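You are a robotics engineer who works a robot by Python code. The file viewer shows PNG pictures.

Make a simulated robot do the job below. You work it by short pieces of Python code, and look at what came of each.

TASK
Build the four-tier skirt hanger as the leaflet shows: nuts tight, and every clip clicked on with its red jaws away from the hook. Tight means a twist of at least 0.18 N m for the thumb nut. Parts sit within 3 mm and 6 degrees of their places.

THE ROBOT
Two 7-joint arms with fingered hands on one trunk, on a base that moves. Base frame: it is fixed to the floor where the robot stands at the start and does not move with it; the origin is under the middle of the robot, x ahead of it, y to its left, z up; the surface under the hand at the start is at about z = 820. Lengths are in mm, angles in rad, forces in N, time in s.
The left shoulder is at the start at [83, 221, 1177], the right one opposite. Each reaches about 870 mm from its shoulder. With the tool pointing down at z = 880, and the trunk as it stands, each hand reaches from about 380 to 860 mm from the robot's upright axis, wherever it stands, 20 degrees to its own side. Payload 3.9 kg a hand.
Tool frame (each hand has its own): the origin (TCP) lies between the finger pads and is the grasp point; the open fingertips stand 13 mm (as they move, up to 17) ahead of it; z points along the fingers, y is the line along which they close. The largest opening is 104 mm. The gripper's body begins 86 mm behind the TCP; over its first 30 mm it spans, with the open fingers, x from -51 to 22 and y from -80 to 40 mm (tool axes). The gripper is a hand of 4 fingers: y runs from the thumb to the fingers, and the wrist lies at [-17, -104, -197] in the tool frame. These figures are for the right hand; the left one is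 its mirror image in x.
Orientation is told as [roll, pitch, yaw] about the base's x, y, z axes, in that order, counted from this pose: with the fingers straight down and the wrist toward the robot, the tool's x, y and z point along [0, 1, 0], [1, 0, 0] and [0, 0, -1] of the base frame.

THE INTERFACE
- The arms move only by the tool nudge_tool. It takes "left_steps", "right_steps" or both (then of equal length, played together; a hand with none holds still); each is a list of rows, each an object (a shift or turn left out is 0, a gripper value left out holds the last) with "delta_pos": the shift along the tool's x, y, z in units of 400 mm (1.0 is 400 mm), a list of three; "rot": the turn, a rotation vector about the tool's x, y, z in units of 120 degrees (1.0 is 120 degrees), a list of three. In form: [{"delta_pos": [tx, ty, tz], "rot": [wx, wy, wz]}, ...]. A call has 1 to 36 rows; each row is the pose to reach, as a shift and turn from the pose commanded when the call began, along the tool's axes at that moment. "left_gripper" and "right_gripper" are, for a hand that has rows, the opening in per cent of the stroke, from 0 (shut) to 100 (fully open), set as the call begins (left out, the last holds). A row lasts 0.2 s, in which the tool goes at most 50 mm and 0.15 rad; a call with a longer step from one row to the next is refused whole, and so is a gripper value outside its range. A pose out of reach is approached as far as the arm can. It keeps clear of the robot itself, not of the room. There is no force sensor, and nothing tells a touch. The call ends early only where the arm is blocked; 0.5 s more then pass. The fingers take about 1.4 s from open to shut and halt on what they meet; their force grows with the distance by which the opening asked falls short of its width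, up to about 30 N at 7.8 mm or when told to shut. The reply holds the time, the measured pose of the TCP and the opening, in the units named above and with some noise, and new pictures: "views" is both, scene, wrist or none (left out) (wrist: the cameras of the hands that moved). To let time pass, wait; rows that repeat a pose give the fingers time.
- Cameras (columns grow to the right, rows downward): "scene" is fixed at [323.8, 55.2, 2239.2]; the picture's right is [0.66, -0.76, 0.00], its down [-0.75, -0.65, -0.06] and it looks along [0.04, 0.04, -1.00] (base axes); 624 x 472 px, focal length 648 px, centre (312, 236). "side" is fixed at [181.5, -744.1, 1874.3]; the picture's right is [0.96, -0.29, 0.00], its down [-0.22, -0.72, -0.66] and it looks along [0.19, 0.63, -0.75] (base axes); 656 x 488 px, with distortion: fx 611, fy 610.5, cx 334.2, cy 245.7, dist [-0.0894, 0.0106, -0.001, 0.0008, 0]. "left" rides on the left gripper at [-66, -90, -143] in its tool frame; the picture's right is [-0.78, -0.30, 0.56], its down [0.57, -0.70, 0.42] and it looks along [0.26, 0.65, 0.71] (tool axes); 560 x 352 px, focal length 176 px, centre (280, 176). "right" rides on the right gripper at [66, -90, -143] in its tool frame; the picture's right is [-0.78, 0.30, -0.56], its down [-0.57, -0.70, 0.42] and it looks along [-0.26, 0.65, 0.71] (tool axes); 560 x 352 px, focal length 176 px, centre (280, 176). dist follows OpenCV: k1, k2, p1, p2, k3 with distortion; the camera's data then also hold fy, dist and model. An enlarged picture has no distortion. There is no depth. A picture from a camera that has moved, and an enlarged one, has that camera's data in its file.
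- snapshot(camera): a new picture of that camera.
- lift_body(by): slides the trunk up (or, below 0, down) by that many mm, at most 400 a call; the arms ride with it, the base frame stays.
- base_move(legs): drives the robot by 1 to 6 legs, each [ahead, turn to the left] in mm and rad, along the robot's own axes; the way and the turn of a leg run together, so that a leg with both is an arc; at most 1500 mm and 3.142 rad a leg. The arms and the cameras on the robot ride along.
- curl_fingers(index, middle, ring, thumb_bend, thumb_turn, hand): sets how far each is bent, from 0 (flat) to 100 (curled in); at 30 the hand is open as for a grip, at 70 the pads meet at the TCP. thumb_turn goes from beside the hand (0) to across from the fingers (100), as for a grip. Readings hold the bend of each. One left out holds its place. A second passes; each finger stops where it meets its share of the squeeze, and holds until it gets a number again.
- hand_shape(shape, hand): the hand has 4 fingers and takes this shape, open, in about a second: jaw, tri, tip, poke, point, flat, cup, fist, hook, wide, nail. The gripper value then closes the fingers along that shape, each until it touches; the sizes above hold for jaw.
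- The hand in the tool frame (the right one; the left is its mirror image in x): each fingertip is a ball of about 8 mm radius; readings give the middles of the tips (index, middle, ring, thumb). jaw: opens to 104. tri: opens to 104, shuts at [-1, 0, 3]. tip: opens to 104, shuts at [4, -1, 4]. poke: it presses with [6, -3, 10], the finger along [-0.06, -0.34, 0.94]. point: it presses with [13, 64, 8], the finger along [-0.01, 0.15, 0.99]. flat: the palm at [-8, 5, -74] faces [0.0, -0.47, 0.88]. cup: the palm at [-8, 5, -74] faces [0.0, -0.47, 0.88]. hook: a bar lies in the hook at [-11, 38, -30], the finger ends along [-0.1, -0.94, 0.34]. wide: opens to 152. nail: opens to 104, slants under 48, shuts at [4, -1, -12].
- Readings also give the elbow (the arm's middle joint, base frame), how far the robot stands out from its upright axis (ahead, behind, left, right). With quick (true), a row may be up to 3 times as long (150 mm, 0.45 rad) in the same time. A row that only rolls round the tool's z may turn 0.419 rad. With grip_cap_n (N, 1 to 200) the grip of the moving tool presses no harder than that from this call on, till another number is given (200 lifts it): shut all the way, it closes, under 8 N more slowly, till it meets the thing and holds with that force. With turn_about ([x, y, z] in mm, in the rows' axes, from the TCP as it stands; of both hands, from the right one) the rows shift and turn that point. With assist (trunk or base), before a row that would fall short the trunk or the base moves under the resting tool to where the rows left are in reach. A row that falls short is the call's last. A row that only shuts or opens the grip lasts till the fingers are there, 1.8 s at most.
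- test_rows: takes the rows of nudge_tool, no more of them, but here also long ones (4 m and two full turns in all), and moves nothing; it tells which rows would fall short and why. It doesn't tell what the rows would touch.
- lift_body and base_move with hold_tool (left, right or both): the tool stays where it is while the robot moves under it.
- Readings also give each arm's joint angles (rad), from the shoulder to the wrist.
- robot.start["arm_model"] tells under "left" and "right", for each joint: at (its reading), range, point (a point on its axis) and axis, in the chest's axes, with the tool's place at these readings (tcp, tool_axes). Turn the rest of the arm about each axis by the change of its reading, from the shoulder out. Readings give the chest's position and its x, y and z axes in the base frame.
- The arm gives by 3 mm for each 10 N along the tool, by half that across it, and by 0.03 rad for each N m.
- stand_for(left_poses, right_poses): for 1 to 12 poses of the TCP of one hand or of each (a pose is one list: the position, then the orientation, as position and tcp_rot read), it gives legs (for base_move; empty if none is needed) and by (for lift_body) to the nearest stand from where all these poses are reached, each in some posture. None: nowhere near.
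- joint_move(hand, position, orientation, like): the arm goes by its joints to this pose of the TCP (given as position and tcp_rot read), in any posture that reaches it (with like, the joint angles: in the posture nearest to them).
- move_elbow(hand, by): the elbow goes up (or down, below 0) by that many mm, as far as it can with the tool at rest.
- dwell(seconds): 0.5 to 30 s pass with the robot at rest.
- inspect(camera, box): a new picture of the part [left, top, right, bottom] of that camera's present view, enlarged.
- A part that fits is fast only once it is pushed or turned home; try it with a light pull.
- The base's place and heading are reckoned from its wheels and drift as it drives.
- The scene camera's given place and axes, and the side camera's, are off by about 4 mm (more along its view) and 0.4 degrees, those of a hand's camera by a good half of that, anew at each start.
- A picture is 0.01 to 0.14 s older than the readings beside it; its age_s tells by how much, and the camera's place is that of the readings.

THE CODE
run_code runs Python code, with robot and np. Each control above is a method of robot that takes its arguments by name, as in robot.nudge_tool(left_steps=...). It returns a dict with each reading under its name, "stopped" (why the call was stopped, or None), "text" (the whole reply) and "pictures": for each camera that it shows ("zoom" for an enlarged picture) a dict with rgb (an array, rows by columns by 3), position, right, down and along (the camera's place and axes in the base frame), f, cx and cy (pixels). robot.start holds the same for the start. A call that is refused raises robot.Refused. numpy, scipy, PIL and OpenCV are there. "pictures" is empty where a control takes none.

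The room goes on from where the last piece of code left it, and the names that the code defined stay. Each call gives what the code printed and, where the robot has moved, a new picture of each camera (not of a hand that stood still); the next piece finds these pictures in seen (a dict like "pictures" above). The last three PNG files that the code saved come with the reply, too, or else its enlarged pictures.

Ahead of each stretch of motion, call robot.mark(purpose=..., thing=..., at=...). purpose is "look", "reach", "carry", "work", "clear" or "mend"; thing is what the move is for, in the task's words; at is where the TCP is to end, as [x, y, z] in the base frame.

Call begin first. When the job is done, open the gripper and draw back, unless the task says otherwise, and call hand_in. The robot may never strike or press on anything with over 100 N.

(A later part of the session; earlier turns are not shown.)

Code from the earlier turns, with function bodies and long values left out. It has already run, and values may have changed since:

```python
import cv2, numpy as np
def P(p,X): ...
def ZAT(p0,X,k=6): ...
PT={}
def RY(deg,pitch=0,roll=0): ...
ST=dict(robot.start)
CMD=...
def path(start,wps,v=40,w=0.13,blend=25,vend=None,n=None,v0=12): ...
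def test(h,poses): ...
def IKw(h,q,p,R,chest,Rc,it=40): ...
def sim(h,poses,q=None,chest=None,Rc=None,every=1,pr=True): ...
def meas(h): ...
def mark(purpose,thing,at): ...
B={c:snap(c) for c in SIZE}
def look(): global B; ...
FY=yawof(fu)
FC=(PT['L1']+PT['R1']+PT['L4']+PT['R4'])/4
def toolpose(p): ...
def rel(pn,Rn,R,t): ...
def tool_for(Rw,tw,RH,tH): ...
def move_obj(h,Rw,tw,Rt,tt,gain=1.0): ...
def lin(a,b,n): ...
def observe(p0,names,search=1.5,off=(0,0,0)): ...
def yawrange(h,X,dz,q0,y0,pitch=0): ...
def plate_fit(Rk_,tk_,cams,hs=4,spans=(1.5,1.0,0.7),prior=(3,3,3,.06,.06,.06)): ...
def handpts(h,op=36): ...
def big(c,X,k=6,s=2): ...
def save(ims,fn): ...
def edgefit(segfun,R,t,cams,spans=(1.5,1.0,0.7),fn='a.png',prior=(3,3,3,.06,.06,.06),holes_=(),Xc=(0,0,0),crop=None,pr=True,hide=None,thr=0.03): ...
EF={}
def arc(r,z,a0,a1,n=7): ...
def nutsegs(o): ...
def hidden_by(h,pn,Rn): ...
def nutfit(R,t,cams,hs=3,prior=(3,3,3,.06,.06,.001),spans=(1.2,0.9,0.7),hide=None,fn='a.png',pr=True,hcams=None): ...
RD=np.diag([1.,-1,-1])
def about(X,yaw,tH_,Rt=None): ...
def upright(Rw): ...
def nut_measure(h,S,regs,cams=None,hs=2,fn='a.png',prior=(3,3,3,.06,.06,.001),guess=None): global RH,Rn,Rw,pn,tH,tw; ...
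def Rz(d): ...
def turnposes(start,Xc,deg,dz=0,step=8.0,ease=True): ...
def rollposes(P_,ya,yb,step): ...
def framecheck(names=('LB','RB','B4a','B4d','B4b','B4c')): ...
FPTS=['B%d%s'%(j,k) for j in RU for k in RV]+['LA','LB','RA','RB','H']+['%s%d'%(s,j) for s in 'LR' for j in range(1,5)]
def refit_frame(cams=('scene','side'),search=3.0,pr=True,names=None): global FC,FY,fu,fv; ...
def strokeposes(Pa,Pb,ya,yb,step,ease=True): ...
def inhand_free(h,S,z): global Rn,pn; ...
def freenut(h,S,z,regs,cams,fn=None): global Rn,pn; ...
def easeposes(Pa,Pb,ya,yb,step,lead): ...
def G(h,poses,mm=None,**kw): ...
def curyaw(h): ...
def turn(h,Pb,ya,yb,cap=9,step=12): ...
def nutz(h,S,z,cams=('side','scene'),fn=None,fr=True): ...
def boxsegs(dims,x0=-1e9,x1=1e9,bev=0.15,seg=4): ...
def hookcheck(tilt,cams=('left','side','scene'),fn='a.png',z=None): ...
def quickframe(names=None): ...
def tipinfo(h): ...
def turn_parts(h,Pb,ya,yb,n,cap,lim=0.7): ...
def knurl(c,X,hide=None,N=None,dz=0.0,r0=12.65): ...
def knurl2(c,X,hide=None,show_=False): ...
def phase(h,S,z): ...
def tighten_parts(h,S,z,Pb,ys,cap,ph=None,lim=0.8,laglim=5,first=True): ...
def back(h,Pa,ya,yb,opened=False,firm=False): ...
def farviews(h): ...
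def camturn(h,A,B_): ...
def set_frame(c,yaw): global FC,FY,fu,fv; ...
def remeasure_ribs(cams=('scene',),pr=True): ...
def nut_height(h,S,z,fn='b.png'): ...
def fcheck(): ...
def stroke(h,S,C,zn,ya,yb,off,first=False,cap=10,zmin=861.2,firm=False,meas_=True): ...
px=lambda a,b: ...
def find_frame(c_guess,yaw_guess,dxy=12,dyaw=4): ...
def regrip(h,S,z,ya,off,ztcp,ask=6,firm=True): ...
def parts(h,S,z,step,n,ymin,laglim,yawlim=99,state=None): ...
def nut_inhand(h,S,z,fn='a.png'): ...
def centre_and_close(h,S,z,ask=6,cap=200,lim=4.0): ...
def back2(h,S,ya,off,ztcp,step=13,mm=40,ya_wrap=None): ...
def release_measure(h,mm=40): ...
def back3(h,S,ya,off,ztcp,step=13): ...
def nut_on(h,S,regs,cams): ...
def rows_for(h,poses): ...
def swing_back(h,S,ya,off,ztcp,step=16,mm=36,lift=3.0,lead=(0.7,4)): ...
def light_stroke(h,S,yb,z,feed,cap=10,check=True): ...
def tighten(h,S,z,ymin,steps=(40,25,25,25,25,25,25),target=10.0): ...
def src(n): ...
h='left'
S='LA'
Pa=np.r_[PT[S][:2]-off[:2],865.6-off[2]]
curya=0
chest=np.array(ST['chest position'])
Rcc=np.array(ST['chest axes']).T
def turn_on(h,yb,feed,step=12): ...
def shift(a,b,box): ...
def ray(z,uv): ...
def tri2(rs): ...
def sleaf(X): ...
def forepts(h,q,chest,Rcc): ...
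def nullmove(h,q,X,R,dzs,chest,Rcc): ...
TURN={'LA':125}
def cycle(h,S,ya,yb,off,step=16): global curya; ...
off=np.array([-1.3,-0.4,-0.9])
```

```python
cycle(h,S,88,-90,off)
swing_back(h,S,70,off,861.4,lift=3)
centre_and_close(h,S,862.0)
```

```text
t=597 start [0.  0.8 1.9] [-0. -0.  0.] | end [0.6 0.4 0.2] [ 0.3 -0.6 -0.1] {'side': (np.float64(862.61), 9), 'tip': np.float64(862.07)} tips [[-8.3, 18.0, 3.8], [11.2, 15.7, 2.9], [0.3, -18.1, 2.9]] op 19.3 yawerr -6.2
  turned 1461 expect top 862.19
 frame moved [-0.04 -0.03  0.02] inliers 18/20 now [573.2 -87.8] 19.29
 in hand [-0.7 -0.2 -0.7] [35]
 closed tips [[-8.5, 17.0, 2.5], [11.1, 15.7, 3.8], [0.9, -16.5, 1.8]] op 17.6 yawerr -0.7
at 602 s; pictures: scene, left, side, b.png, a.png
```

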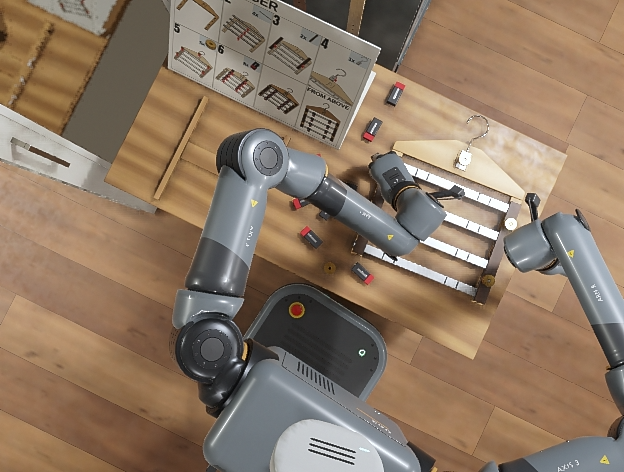

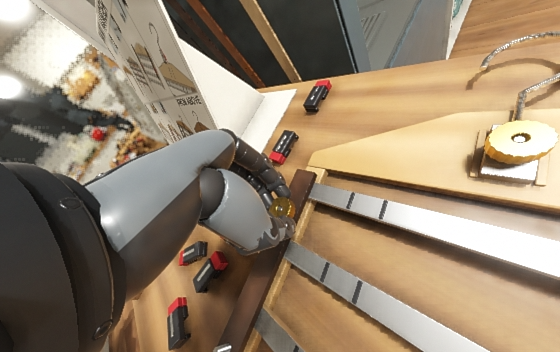

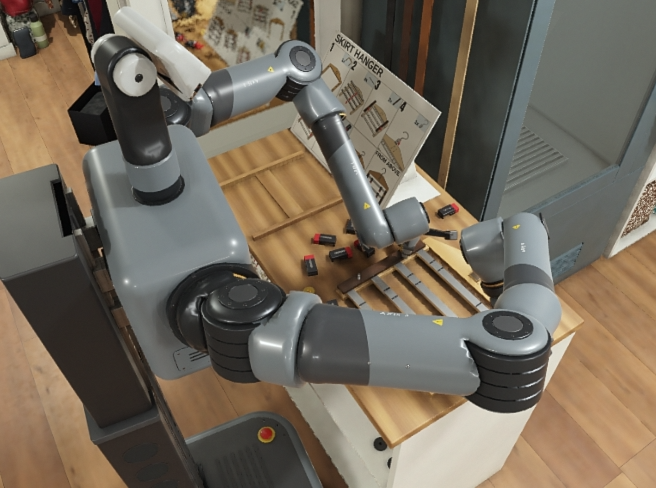

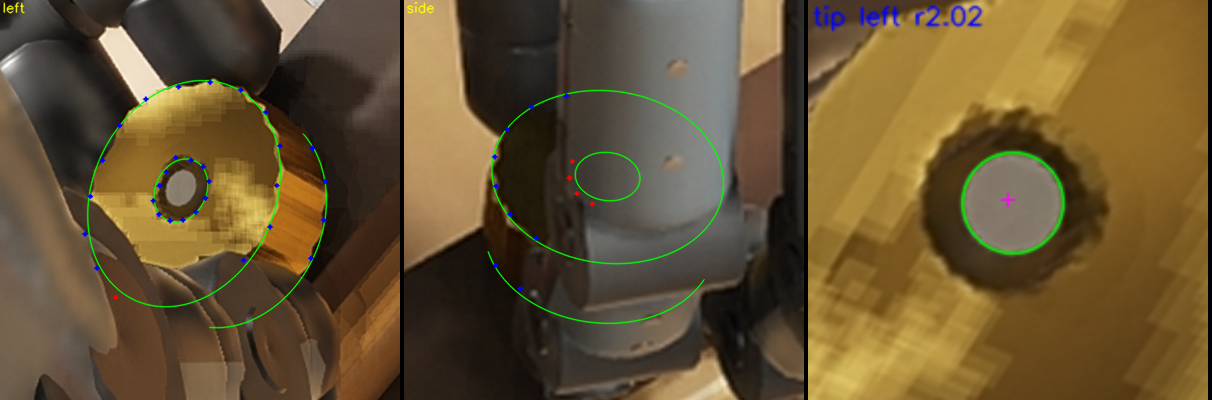

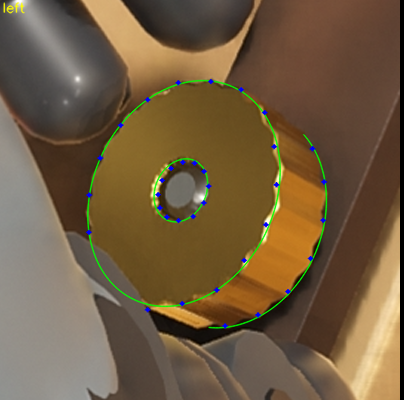

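```python
res=tighten(h,S,861.9,-105); print(res)
```

```text
yaw 30 frame [ 1.49  0.06 -0.51] knurl (12.1, 0.059) lag 2.8 ye -0.3 in hand [ 0.1  2.4 -0.1] tips [[-7.8, 17.3, 4.1], [11.1, 15.7, 3.8], [-0.3, -15.4, 2.0]] op 17.2 yawerr 0.4
  yaw 5 frame [-0.09 -0.79  0.04] knurl (6.0, 0.077) lag 0.9 ye 1.4 in hand [-0.4  1.8 -1.1] tips [[-7.8, 17.3, 4.1], [11.1, 15.7, 3.8], [-0.3, -15.4, 2.0]] op 17.8 yawerr 1.7
  yaw -20 frame [ 0.07 -2.45  0.18] knurl (17.4, 0.075) lag 0.2 ye -2.3 in hand [-0.1  2.2 -0.3] tips [[-7.8, 17.3, 4.1], [11.7, 15.1, 2.8], [-0.3, -15.4, 2.0]] op 17.8 yawerr -1.9
  yaw -45 frame [-0.5  -0.39  0.13] knurl (11.2, 0.075) lag 0.7 ye -2.1 in hand [-0.   2.8  0.8] tips [[-7.8, 17.3, 4.1], [11.7, 15.1, 2.8], [-0.3, -15.4, 2.0]] op 15.9 yawerr -2.6
  yaw -70 frame [-0.93 -0.54  0.19] knurl (8.8, 0.074) lag 4.4 ye 3.6 in hand [-0.9  1.9 -0.8] tips [[-7.8, 17.3, 4.1], [11.7, 15.1, 2.8], [-0.8, -15.9, 2.2]] op 15.6 yawerr 2.7
  yaw -82 frame [-0.09 -0.15 -0.01] knurl (15.7, 0.075) lag 0.9 ye 7.0 in hand [-0.6  2.6 -0.3] tips [[-7.8, 17.3, 4.1], [11.7, 15.1, 2.8], [-0.8, -15.9, 2.2]] op 16.6 yawerr 6.2
  yaw -94 frame [-0.3   0.64 -0.14] knurl (6.5, 0.081) lag 2.9 ye 10.3 in hand [-0.7  2.8  0.5] tips [[-7.8, 17.3, 4.1], [11.7, 15.1, 2.8], [-0.8, -15.9, 2.2]] op 16.6 yawerr 9.6
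tight
at 610 s; pictures: scene, left, side, 8542_zoom.png, 8544_zoom.png, 8545_zoom.png
```

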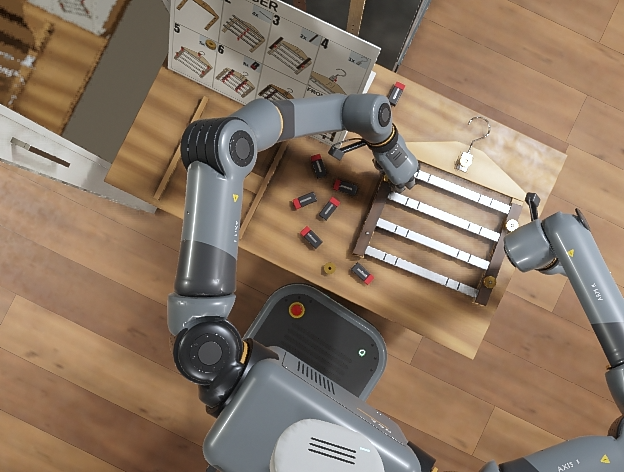

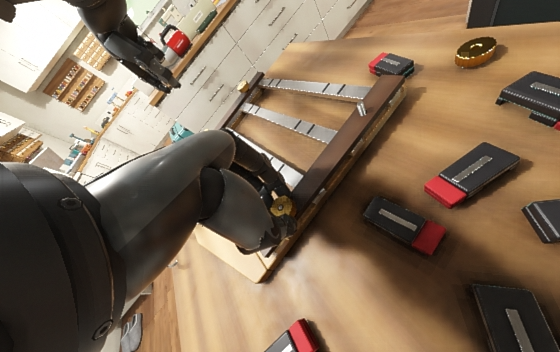

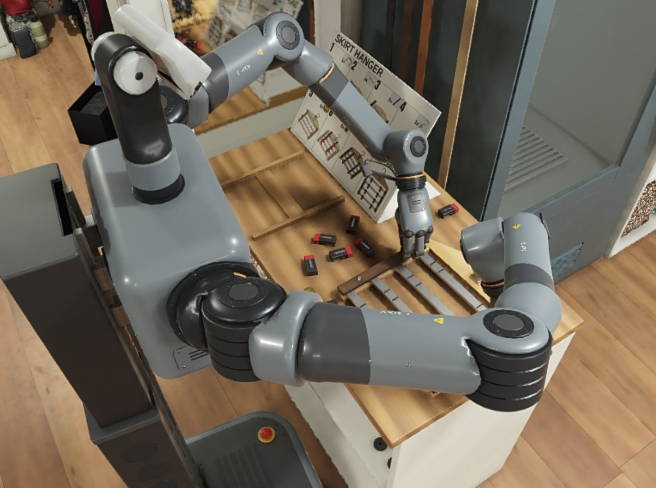

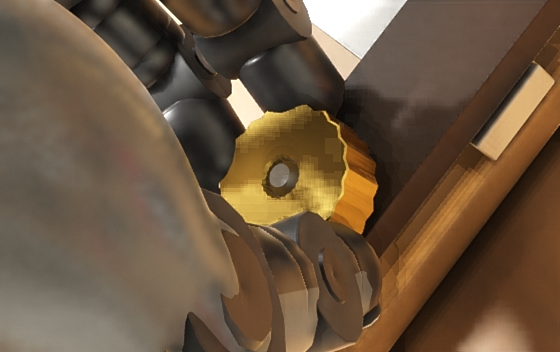

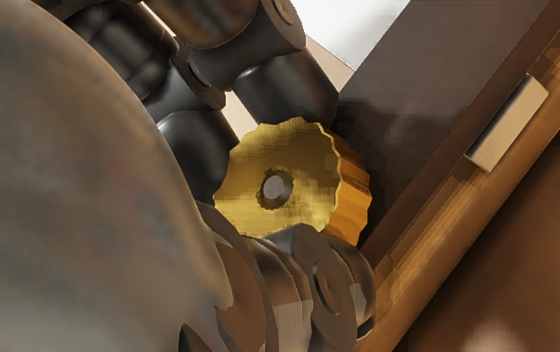

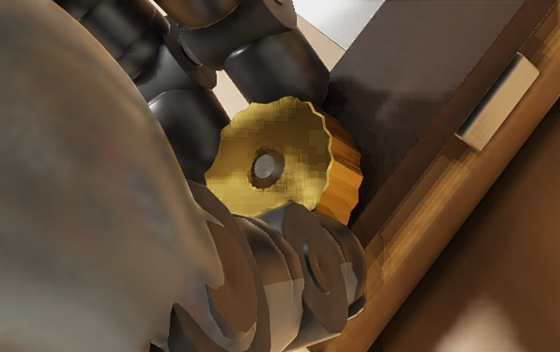

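```python
mark('clear','thumb nut',CMD[h][0])
sb=release_measure(h,38)
look(); refit_frame(); print(nut_height(h,S,861.9,'a.png'))
```

```text
spring-back mrad [ 0.6  1.8 -9.1] (190, 0.33001488358237047) -> twist ~0.30 Nm | tips [[-7.8, 17.3, 4.1], [11.7, 15.1, 2.8], [-0.8, -15.9, 2.2]] op 16.6 yawerr 9.6 -> tips [[-8.6, 26.6, 4.0], [11.0, 27.2, 4.4], [-1.1, -27.3, 2.8]] op 38.0 yawerr 1.6
 frame moved [-0.75  0.15  0.13] inliers 23/25 now [572.1 -91.3] 19.31
({'side': (np.float64(861.41), 12), 'tip': np.float64(861.77)}, array([-1.05,  1.96,  0.21]))
at 613 s; pictures: scene, left, side, a.png
```

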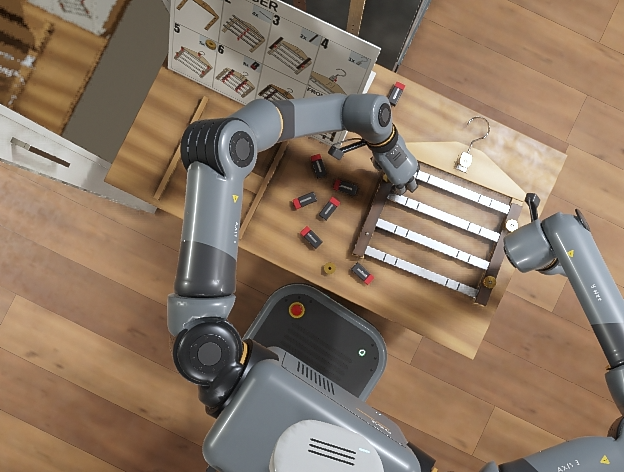

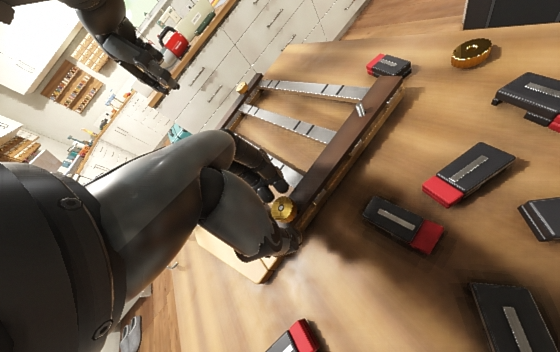

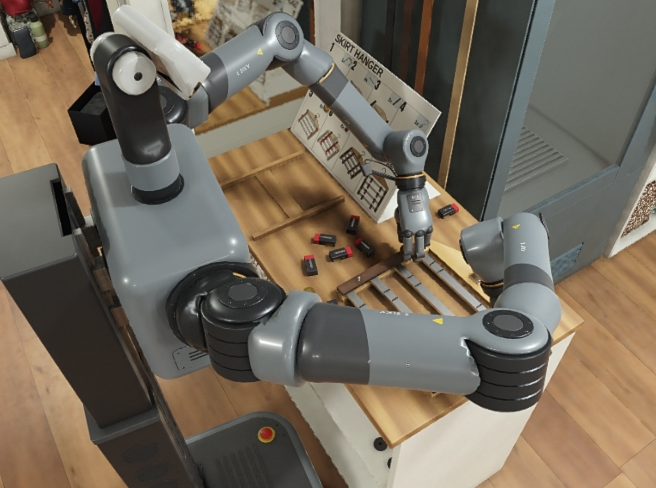

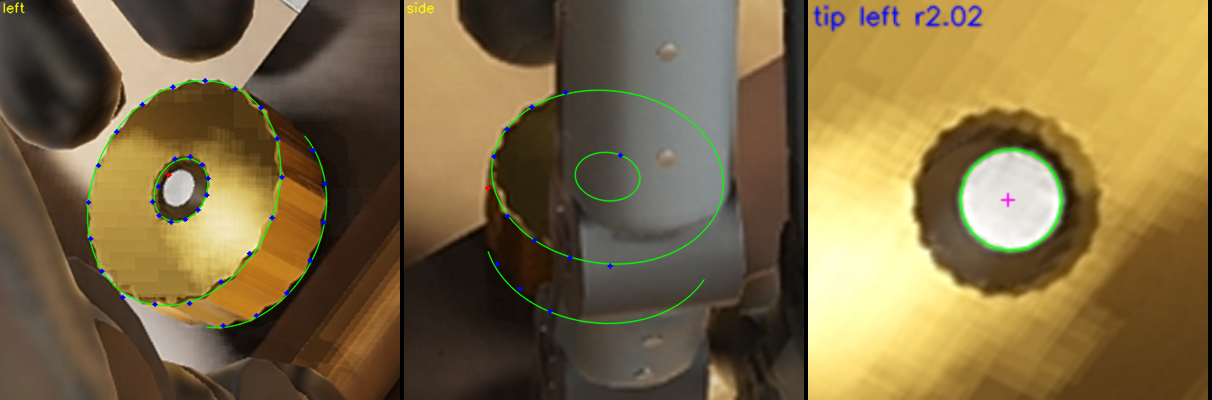

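```python
S='LB'; N='N3'
Rp=RY(-96); offp=np.array([-1.8,-0.6,-0.8])
tgt=np.r_[PT[N][:2],833.0]-Rp@np.array([0.6,0.5,0])-offp
p0,R0_=CMD[h]
ps=path(CMD[h],[(p0+[0,0,45],R0_),(tgt+[20,5,60],Rp),(tgt+[0,0,22],Rp)],v=42,blend=22,vend=6)
print(len(ps),test(h,ps+[(tgt,Rp)])['text'][:300]); q_,w=sim(h,ps+[(tgt,Rp)],pr=False); print(q_,w)
mark('reach','thumb nut',tgt)
G(h,ps,40)
look(); pn,Rn=toolpose(B[h])
Rw,tw=nutfit(RD,PT[N],[h,'scene','side'][:1],hs=3,hide=hidden_by(h,pn,Rn),fn='a.png',prior=(3,3,.2,.003,.003,.001)); print(tw,tw-PT[N],rel(pn,Rn,Rw,tw)[1],pn-CMD[h][0])
```

```text
10 every row is in reach
left fingertips at the last pose, as now bent (base frame): [[344.0, 6.0, 829.0], [364.0, 3.0, 829.0], [387.0, 35.0, 887.0], [359.0, 59.0, 830.0]]
[ 1.3   1.25 -2.18  2.07 -0.83  0.31  1.46] (0.29, 3, 6)
t=615.2 left [355.6  31.1 853.2] rpy [ -0.17   0.23 -95.91] | meas-cmd [-1.94 -0.74 -2.6 ] mrad [4.29 2.57 1.52] | open 39.3
 edgefit: 36 edges, inliers [36], rms 0.19
[356.8   32.09 834.14] [ 0.51  1.4  -0.1 ] [ 0.99 -0.14 20.18] [-1.69  0.09 -1.48]
at 615 s; pictures: scene, left, side, a.png
```

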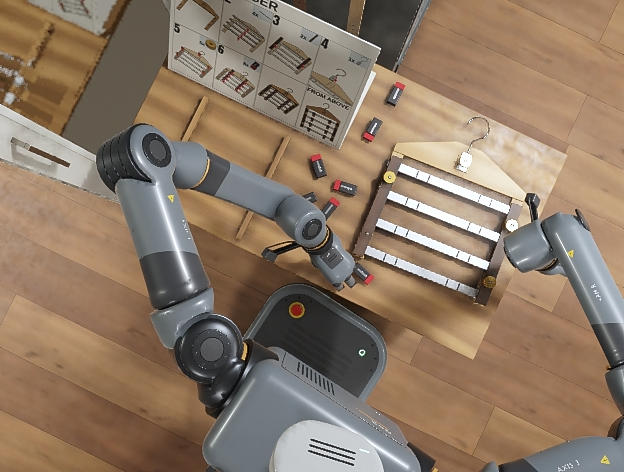

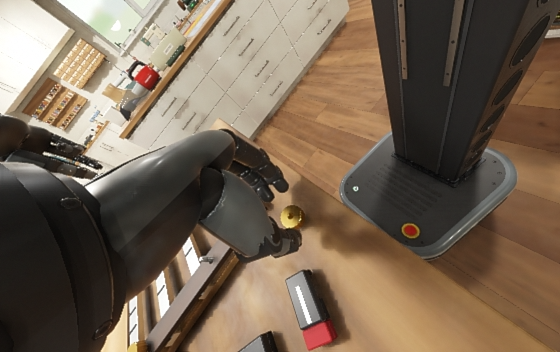

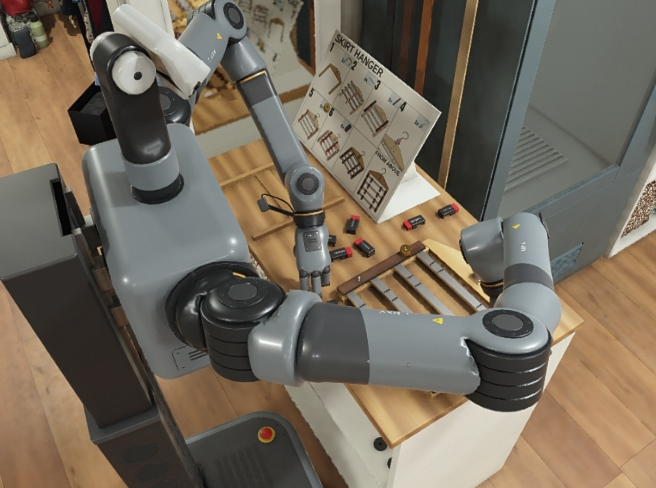

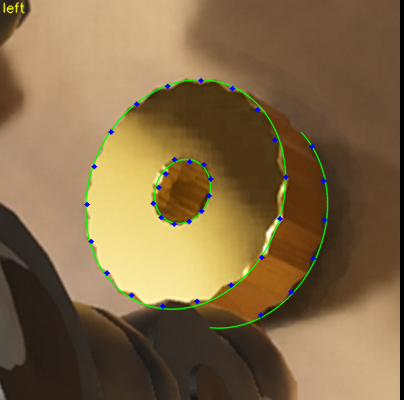

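```python
tin=rel(pn,Rn,Rw,tw)[1]; p,R=CMD[h]; d=R@(tin-[0.6,0.5,-0.2]); print(d,p+d)
G(h,[(p+d*s,R) for s in(.4,.75,.93,1)],pr=False)
G(h,[CMD[h]]*5,0,grip_cap_n=200,pr=False); print(tipinfo(h))
look(); pn,Rn=toolpose(B[h])
Rw,tw=nutfit(RD,tw,[h],hs=2,hide=hidden_by(h,pn,Rn),fn='a.png',prior=(3,3,.3,.02,.02,.001)); RH,tH=rel(pn,Rn,Rw,tw); print(tw,tH,np.degrees(RH[:2,2]),pn)
```

```text
[  0.46   0.6  -20.38] [358.    32.44 835.42]
tips [[-8.2, 14.8, 3.9], [10.8, 14.7, 2.6], [-0.1, -17.6, 1.9]] op 16.9 yawerr 3.5
 edgefit: 31 edges, inliers [30], rms 0.15
[357.6   34.53 834.06] [ 1.68 -0.44  0.41] [ 0.15 -0.6 ] [355.88  34.26 834.47]
at 618 s; pictures: scene, left, side, a.png
```

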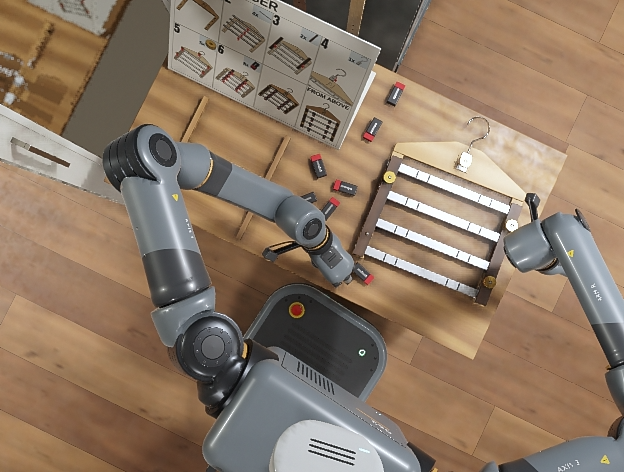

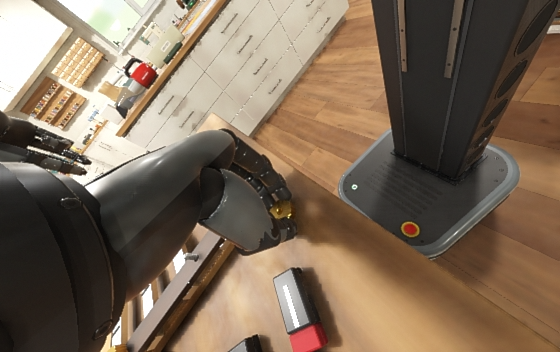

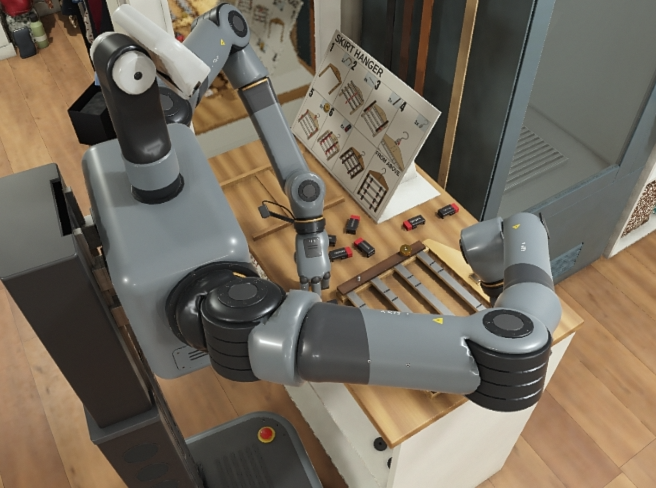

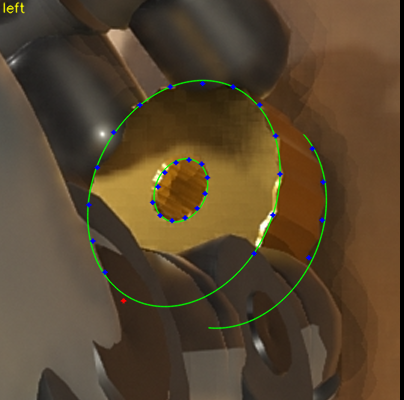

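```python
p0,R0_=CMD[h]; Rh=RY(-70,-2.5,0)
ph=PT[S]+[0,0,17]-Rh@np.array([0.5,0,-0.6])-np.array([-1.5,-0.5,-1.0])
ps=path(CMD[h],[(p0+[0,0,62],R0_),(ph+[0,0,20],Rh),(ph,Rh)],v=35,w=0.13,blend=20,vend=5,v0=7)
print(len(ps)); q_,w=sim(h,ps,every=3); print(w); print(test(h,ps)['text'][:300])
Xs=np.r_[PT[S][:2],865.]
st=[(Xs,RY(y)) for y in range(-70,-290,-10)]; q1,w=sim(h,st,q=q_,every=3); print(w)
st2=[(Xs,RY(y)) for y in range(-280,100,10)]; q2,w=sim(h,st2,q=q1,every=3); print(w)
qq=q_.copy(); o=[]
for y in range(-70,-280,-15):
    qq,e,ea,pts=IKw(h,qq,Xs,RY(y),chest,Rcc); o.append(sleaf(forepts(h,qq,chest,Rcc)[0]).min())
print(np.round(o))
```

```text
8
2 [374.  31. 898.] -92 [ 1.45  1.38 -2.17  2.18 -0.87  0.39  1.63] elbow [ 259.  366. 1310.] 
5 [454.  21. 899.] -73 [ 1.45  1.29 -2.12  2.06 -0.75  0.22  1.83] elbow [ 281.  355. 1304.] 
7 [465.  20. 880.] -70 [ 1.39  1.24 -2.1   2.   -0.72  0.17  1.83] elbow [ 290.  351. 1288.] 
(0.34, 4, 2)
every row is in reach
left fingertips at the last pose, as now bent (base frame): [[461.0, 2.0, 876.0], [479.0, 9.0, 877.0], [489.0, 39.0, 941.0], [457.0, 36.0, 876.0]]
2 [464.  19. 865.] -90 [ 1.32  1.15 -1.98  1.85 -0.75  0.47  1.61] elbow [ 309.  339. 1268.] 
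5 [464.  19. 865.] -120 [ 1.33  1.   -1.92  1.66 -0.76  0.86  1.25] elbow [ 340.  313. 1254.] 
8 [464.  19. 865.] -150 [ 1.38  0.83 -1.92  1.51 -0.84  1.16  0.94] elbow [ 374.  273. 1250.] 
11 [464.  19. 865.] -180 [ 1.45  0.68 -1.95  1.42 -0.97  1.37  0.63] elbow [ 399.  231. 1253.] 
14 [464.  19. 865.] 150 [ 1.53  0.56 -1.98  1.44 -1.15  1.48  0.33] elbow [ 414.  195. 1264.] 
17 [464.  19. 865.] 120 [ 1.61  0.49 -2.02  1.54 -1.36  1.48  0.07] elbow [ 422.  169. 1283.] 
20 [464.  19. 865.] 90 [ 1.71  0.45 -2.07  1.71 -1.6   1.42 -0.16] elbow [ 423.  153. 1307.] 
21 [464.  19. 865.] 80 [ 1.74  0.45 -2.09  1.77 -1.69  1.38 -0.23] elbow [ 423.  149. 1315.] 
(0.4, 3, 0)
2 [464.  19. 865.] 100 [ 1.67  0.46 -2.05  1.65 -1.52  1.45 -0.09] elbow [ 423.  158. 1298.] 
5 [464.  19. 865.] 130 [ 1.58  0.51 -2.    1.5  -1.29  1.49  0.15] elbow [ 420.  177. 1275.] 
8 [464.  19. 865.] 160 [ 1.49  0.59 -1.96  1.42 -1.09  1.46  0.43] elbow [ 410.  207. 1258.] 
11 [464.  19. 865.] -170 [ 1.42  0.73 -1.92  1.44 -0.93  1.32  0.74] elbow [ 391.  246. 1249.] 
14 [464.  19. 865.] -140 [ 1.35  0.89 -1.9   1.55 -0.82  1.08  1.05] elbow [ 362.  288. 1248.] 
17 [464.  19. 865.] -110 [ 1.3   1.06 -1.9   1.72 -0.77  0.75  1.38] elbow [ 326.  325. 1254.] 
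20 [464.  19. 865.] -80 [ 1.33  1.18 -2.01  1.9  -0.81  0.34  1.79] elbow [ 302.  344. 1272.] 
23 [464.  19. 865.] -50 [ 1.72  1.03 -2.5   2.06 -0.8  -0.24  2.39] elbow [ 341.  301. 1339.] 
26 [464.  19. 865.] -20 [ 1.52  1.08 -2.36  2.29 -0.12 -0.77  2.02] elbow [ 329.  322. 1297.] 
29 [464.  19. 865.] 10 [ 1.35  0.98 -2.16  2.35  0.17 -1.27  2.23] elbow [ 343.  310. 1251.] 
32 [464.  19. 865.] 40 [ 1.24  0.82 -1.95  2.31  0.5  -1.64  2.57] elbow [ 362.  281. 1212.] 
35 [464.  19. 865.] 70 [ 1.12  0.7  -1.72  2.18  0.83 -1.89  2.91] elbow [ 365.  257. 1172.] 
37 [464.  19. 865.] 90 [ 0.96  0.65 -1.5   2.06  0.92 -1.97  2.96] elbow [ 347.  252. 1130.] ERR 15 0.14
(-28.94, 6, 37)
[171. 146. 124. 106.  98. 101. 116. 139. 165. 194. 222. 248. 271. 290.]
at 618 s; pictures: scene, side
```

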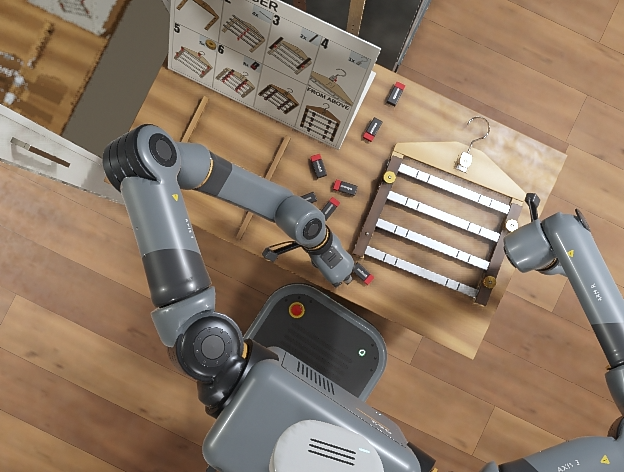

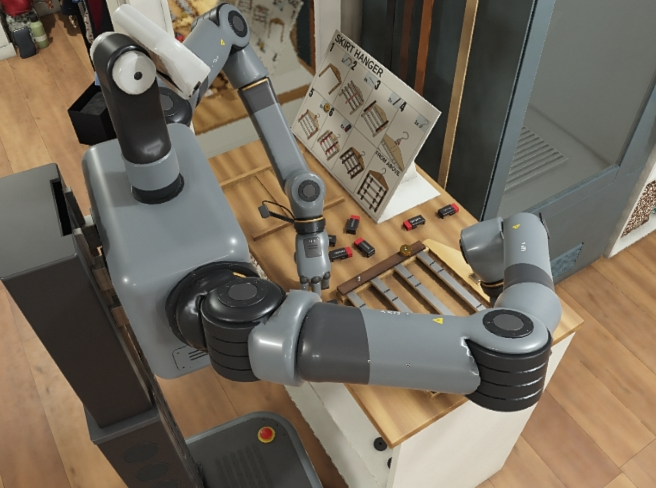

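```python
mark('carry','thumb nut',PT[S]+[0,0,8])
G(h,ps+[ps[-1]])
print(ST['left_joint angles'],ST['left_elbow'],tipinfo(h))
look(); refit_frame(names=[n for n in FPTS if n[0]=='B'])
regs=['B4a','B4b','B3a','B3b','B4c','B4d','B3c','B3d','B2b','B2c']
nut_measure(h,S,regs,cams=['left','side','scene'],hs=2.5)
```

```text
t=620.4 left [465.3  19.7 878.1] rpy [ -0.11  -2.46 -70.3 ] | meas-cmd [ 0.25 -0.1  -1.57] mrad [-0.08  2.09 -5.36] | open 16.2
[1.415, 1.234, -2.136, 2.014, -0.637, 0.154, 1.747] [294.9, 349.5, 1291.8] tips [[-8.2, 14.8, 3.9], [10.8, 14.7, 2.6], [-0.1, -17.3, 2.4]] op 16.2 yawerr -5.4
 frame moved [ 0.01  0.01 -0.01] inliers 21/22 now [572.1 -91.3] 19.3
 reg [ 1.38 -0.82 -0.03] [-0.23  0.48  0.17] res [0.12 0.09 0.09 0.09]
 edgefit: 49 edges, inliers [29, 19, 0], rms 0.18
 nut top [467.06  19.34 878.41] bottom-stud [ 3.06 -0.15  3.13] tilt [0.22 0.17] | in hand [2.22 1.13 1.34] [ 0.34 -2.61] | tcp-cmd [-0.48 -0.09  0.03]
at 620 s; pictures: scene, left, side, a.png
```

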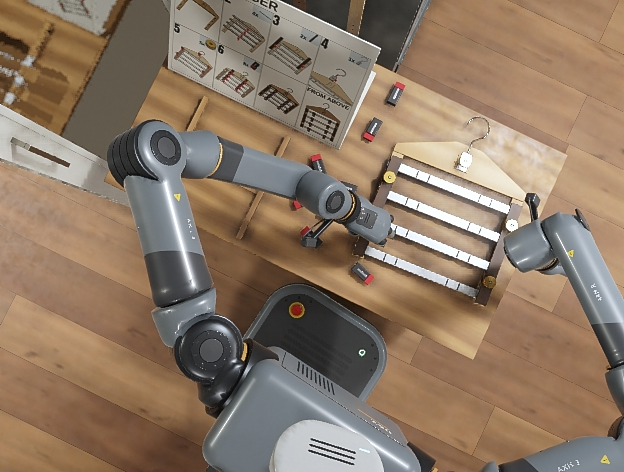

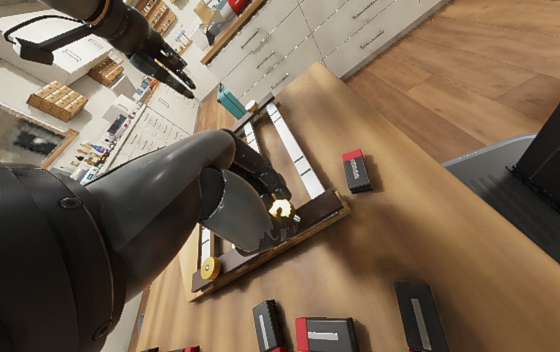

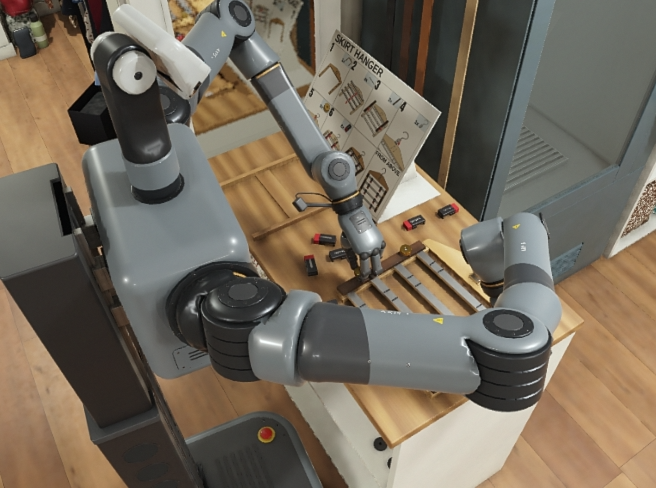

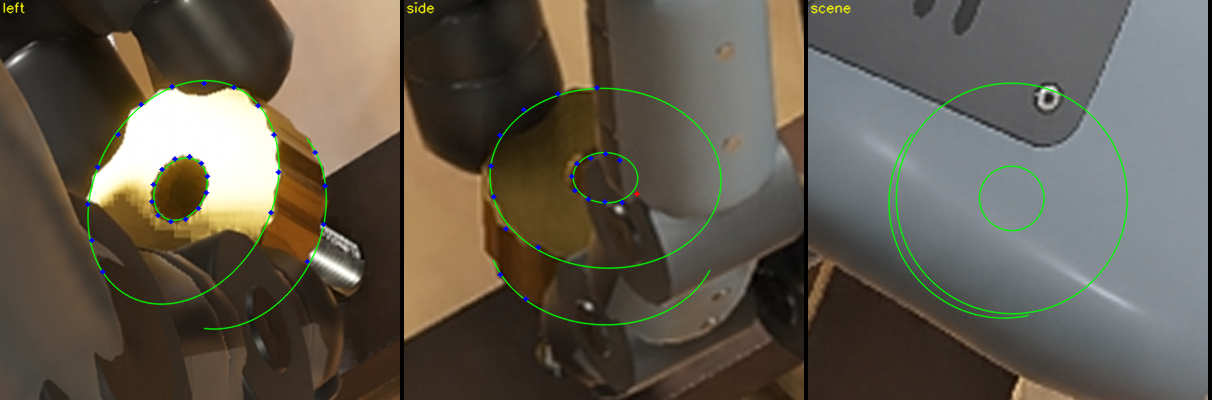

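```python
nut_measure(h,S,regs,cams=['left','side'],hs=0.7,guess=(Rw,np.array([466.25,19.85,879.6])),prior=(1,1,1,.03,.03,.001))
```

```text
reg [ 1.38 -0.82 -0.03] [-0.23  0.48  0.17] res [0.12 0.09 0.09 0.09]
 edgefit: 49 edges, inliers [28, 21], rms 0.17
 nut top [467.03  19.4  878.45] bottom-stud [ 3.11 -0.02  3.18] tilt [0.53 0.44] | in hand [2.22 1.07 1.29] [ 0.72 -2.76] | tcp-cmd [-0.48 -0.09  0.03]
at 620 s; pictures: a.png
```

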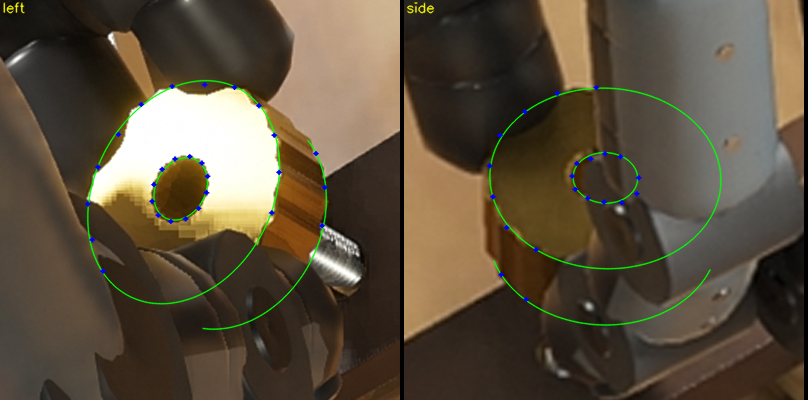

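```python
t1=move_obj(h,Rw,tw-[0.4,-0.2,-0.5],upright(Rw),PT[S]+[0,0,13+1.2],gain=0.9)
G(h,lin(CMD[h],t1,2)+[t1],pr=False)
nut_measure(h,S,regs,cams=['left','side'],hs=1.2,prior=(2,2,1,.03,.03,.001),fn=None); ims=list(EF['ims'])
def studview(cam,X):
    z=ZAT(B[cam],X,k=8); im=z['rgb'].copy()
    for zz in(849,855,862.26):
        c=np.array([[PT[S][0]+2.5*np.cos(a),PT[S][1]+2.5*np.sin(a),zz] for a in np.linspace(0,6.29,30)])
        cv2.polylines(im,[np.round(P(z,c)*8).astype(np.int32)],True,(0,255,0),1,cv2.LINE_AA,3)
    return cv2.resize(im,(im.shape[1]*400//im.shape[0],400))
save(ims+[studview('left',PT[S]),studview('side',PT[S])],'a.png')
```

```text
reg [ 0.04 -2.32  0.46] [ 0.73  1.23 -0.13] res [0.09 0.06 0.07 0.03]
 edgefit: 49 edges, inliers [28, 21], rms 0.17
 nut top [463.76  19.27 876.2 ] bottom-stud [-0.21 -0.17  0.93] tilt [0.31 0.4 ] | in hand [2.15 0.9  1.02] [ 0.84 -3.01] | tcp-cmd [-1.29 -0.3  -0.26]
at 621 s; pictures: scene, left, side, a.png
```

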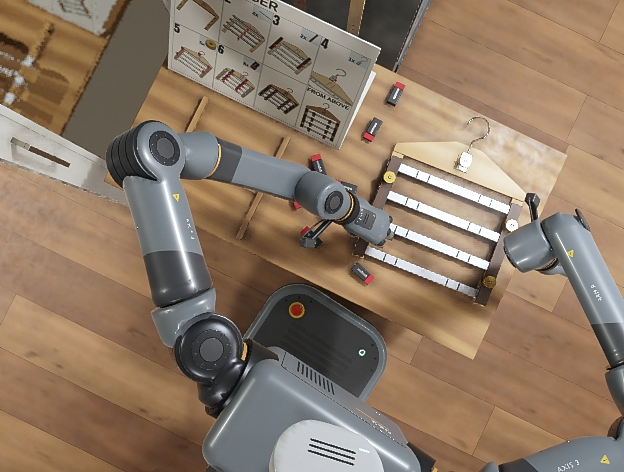

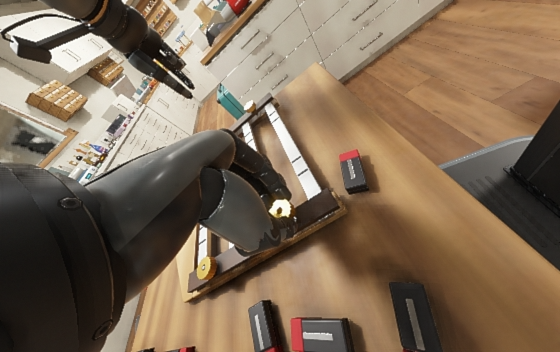

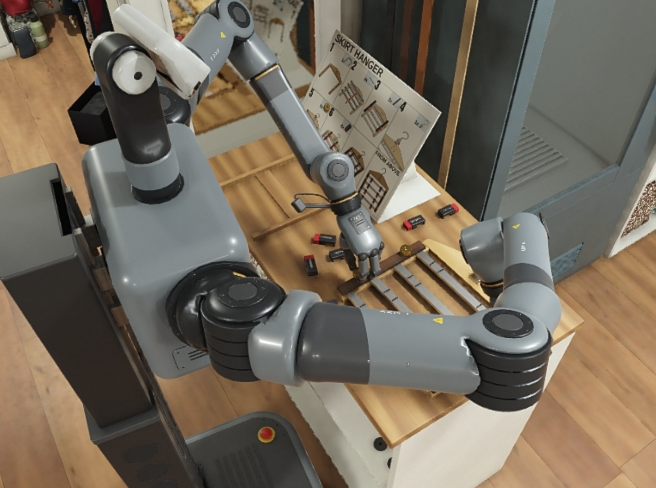

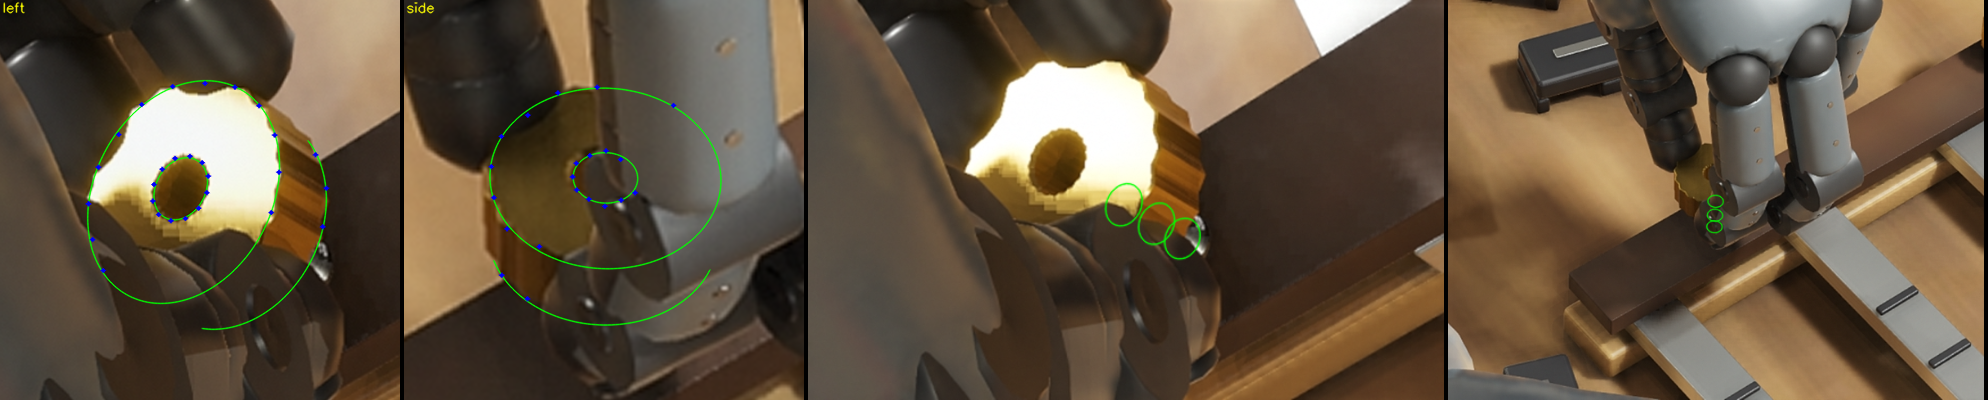

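```python
zn=nut_on(h,S,regs,['left','side']); print(zn)
Pa=np.r_[PT[S][:2]-off[:2],865.6-off[2]]
for yb in(-260,-290,-320): print(yb,test(h,easeposes(Pa,Pa,-70,yb,12,(0.3,1,6)))['text'][:250])
```

```text
reg [ 0.29 -1.11  0.31] [ 0.91  0.84 -0.4 ] res [0.04 0.03 0.13]
 edgefit: 38 edges, inliers [24, 14], rms 0.19
 nut top [463.09  19.51 872.99] bottom-stud [-0.7   0.51 -2.27] tilt [1.08 2.31] | in hand [ 2.47  0.59 -0.82] [ 2.28 -4.5 ] | tcp-cmd [-2.27 -0.64  1.14]
Traceback (most recent call last):
  File "code213", line 2, in <module>
    zn=nut_on(h,S,regs,['left','side']); print(zn)
  File "code179", line 11, in nut_on
    if (tw+13*Rw[:,2]-PT[S])[2]>-3.5: save(ims,'a.png'); raise RuntimeError('nut did not go on')
                                                         ^^^^^^^^^^^^^^^^^^^^^^^^^^^^^^^^^^^^^^^
RuntimeError: nut did not go on
at 622 s; pictures: scene, left, side, a.png
```

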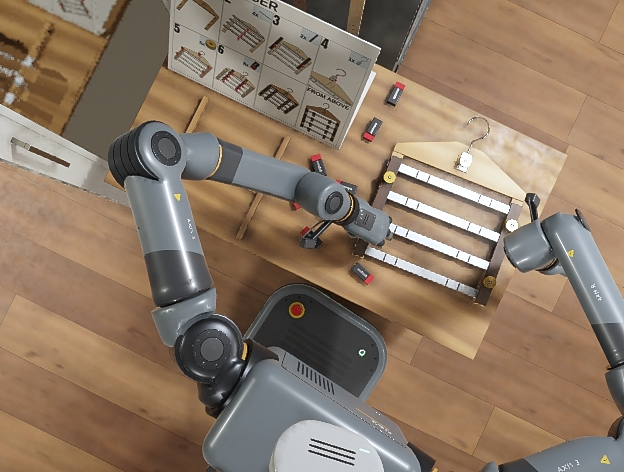

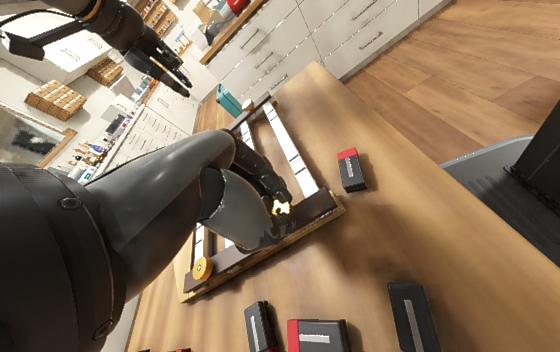

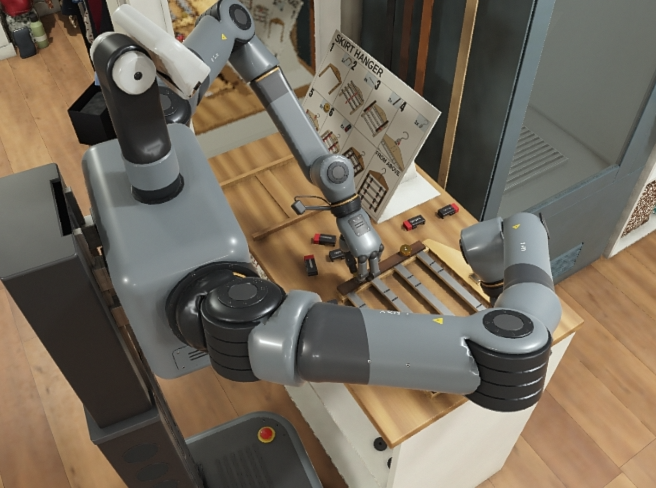

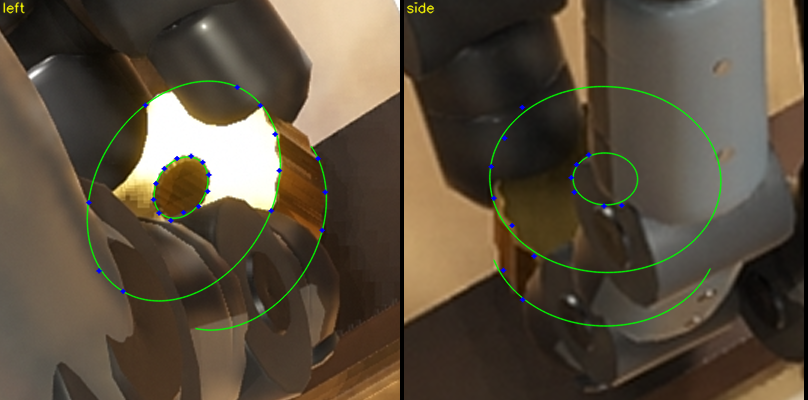

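```python
print(tipinfo(h)); x=refit_frame(names=[n for n in FPTS if n[0]=='B']); print(PT[S],tw+13*Rw[:,2]-PT[S],CMD[h][0],meas(h)[0])
z1=ZAT(B['left'],tw+[0,0,-8],k=6); z2=ZAT(B['side'],tw+[0,0,-8],k=12)
save([cv2.resize(z1['rgb'],None,fx=1.6,fy=1.6,interpolation=cv2.INTER_CUBIC),z2['rgb']],'a.png')
```

```text
tips [[-7.8, 11.8, 2.6], [11.3, 12.8, 3.3], [0.3, -12.2, 0.5]] op 12.0 yawerr -3.7
 frame moved [-0.  0. -0.] inliers 23/24 now [572.1 -91.3] 19.29
[464.04  19.53 862.27] [-0.71  0.51 -2.27] [462.85  19.84 871.02] [461.3  20.1 871. ]
at 622 s; pictures: a.png
```

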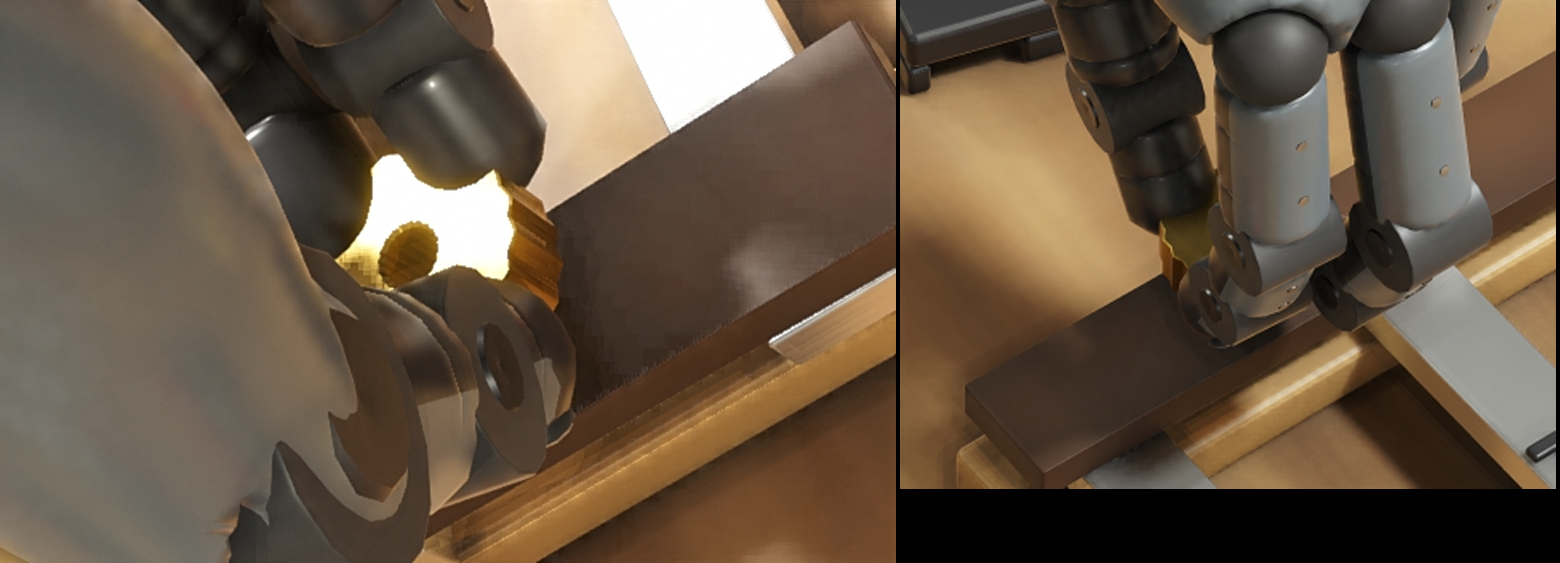

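```python
p,R=CMD[h]; G(h,[(p+np.array([0.8,-0.4,-2.5])*s,R) for s in(.6,1)],pr=False)
nut_measure(h,S,regs,cams=['left','side'],prior=(2,2,2,.03,.03,.001)); print(tipinfo(h))
```

```text
reg [-0.2  -1.92 -0.2 ] [0.37 1.26 0.07] res [0.05 0.01 0.06]
 edgefit: 40 edges, inliers [24, 15], rms 0.17
 nut top [463.9   19.06 869.49] bottom-stud [ 0.43  0.28 -5.75] tilt [2.54 3.3 ] | in hand [ 2.36  0.21 -1.04] [ 3.96 -4.91] | tcp-cmd [-2.03 -1.02 -0.06]
tips [[-7.8, 11.8, 2.6], [11.3, 12.8, 3.3], [-0.8, -13.7, 1.0]] op 12.0 yawerr -3.7
at 623 s; pictures: scene, left, side, a.png
```

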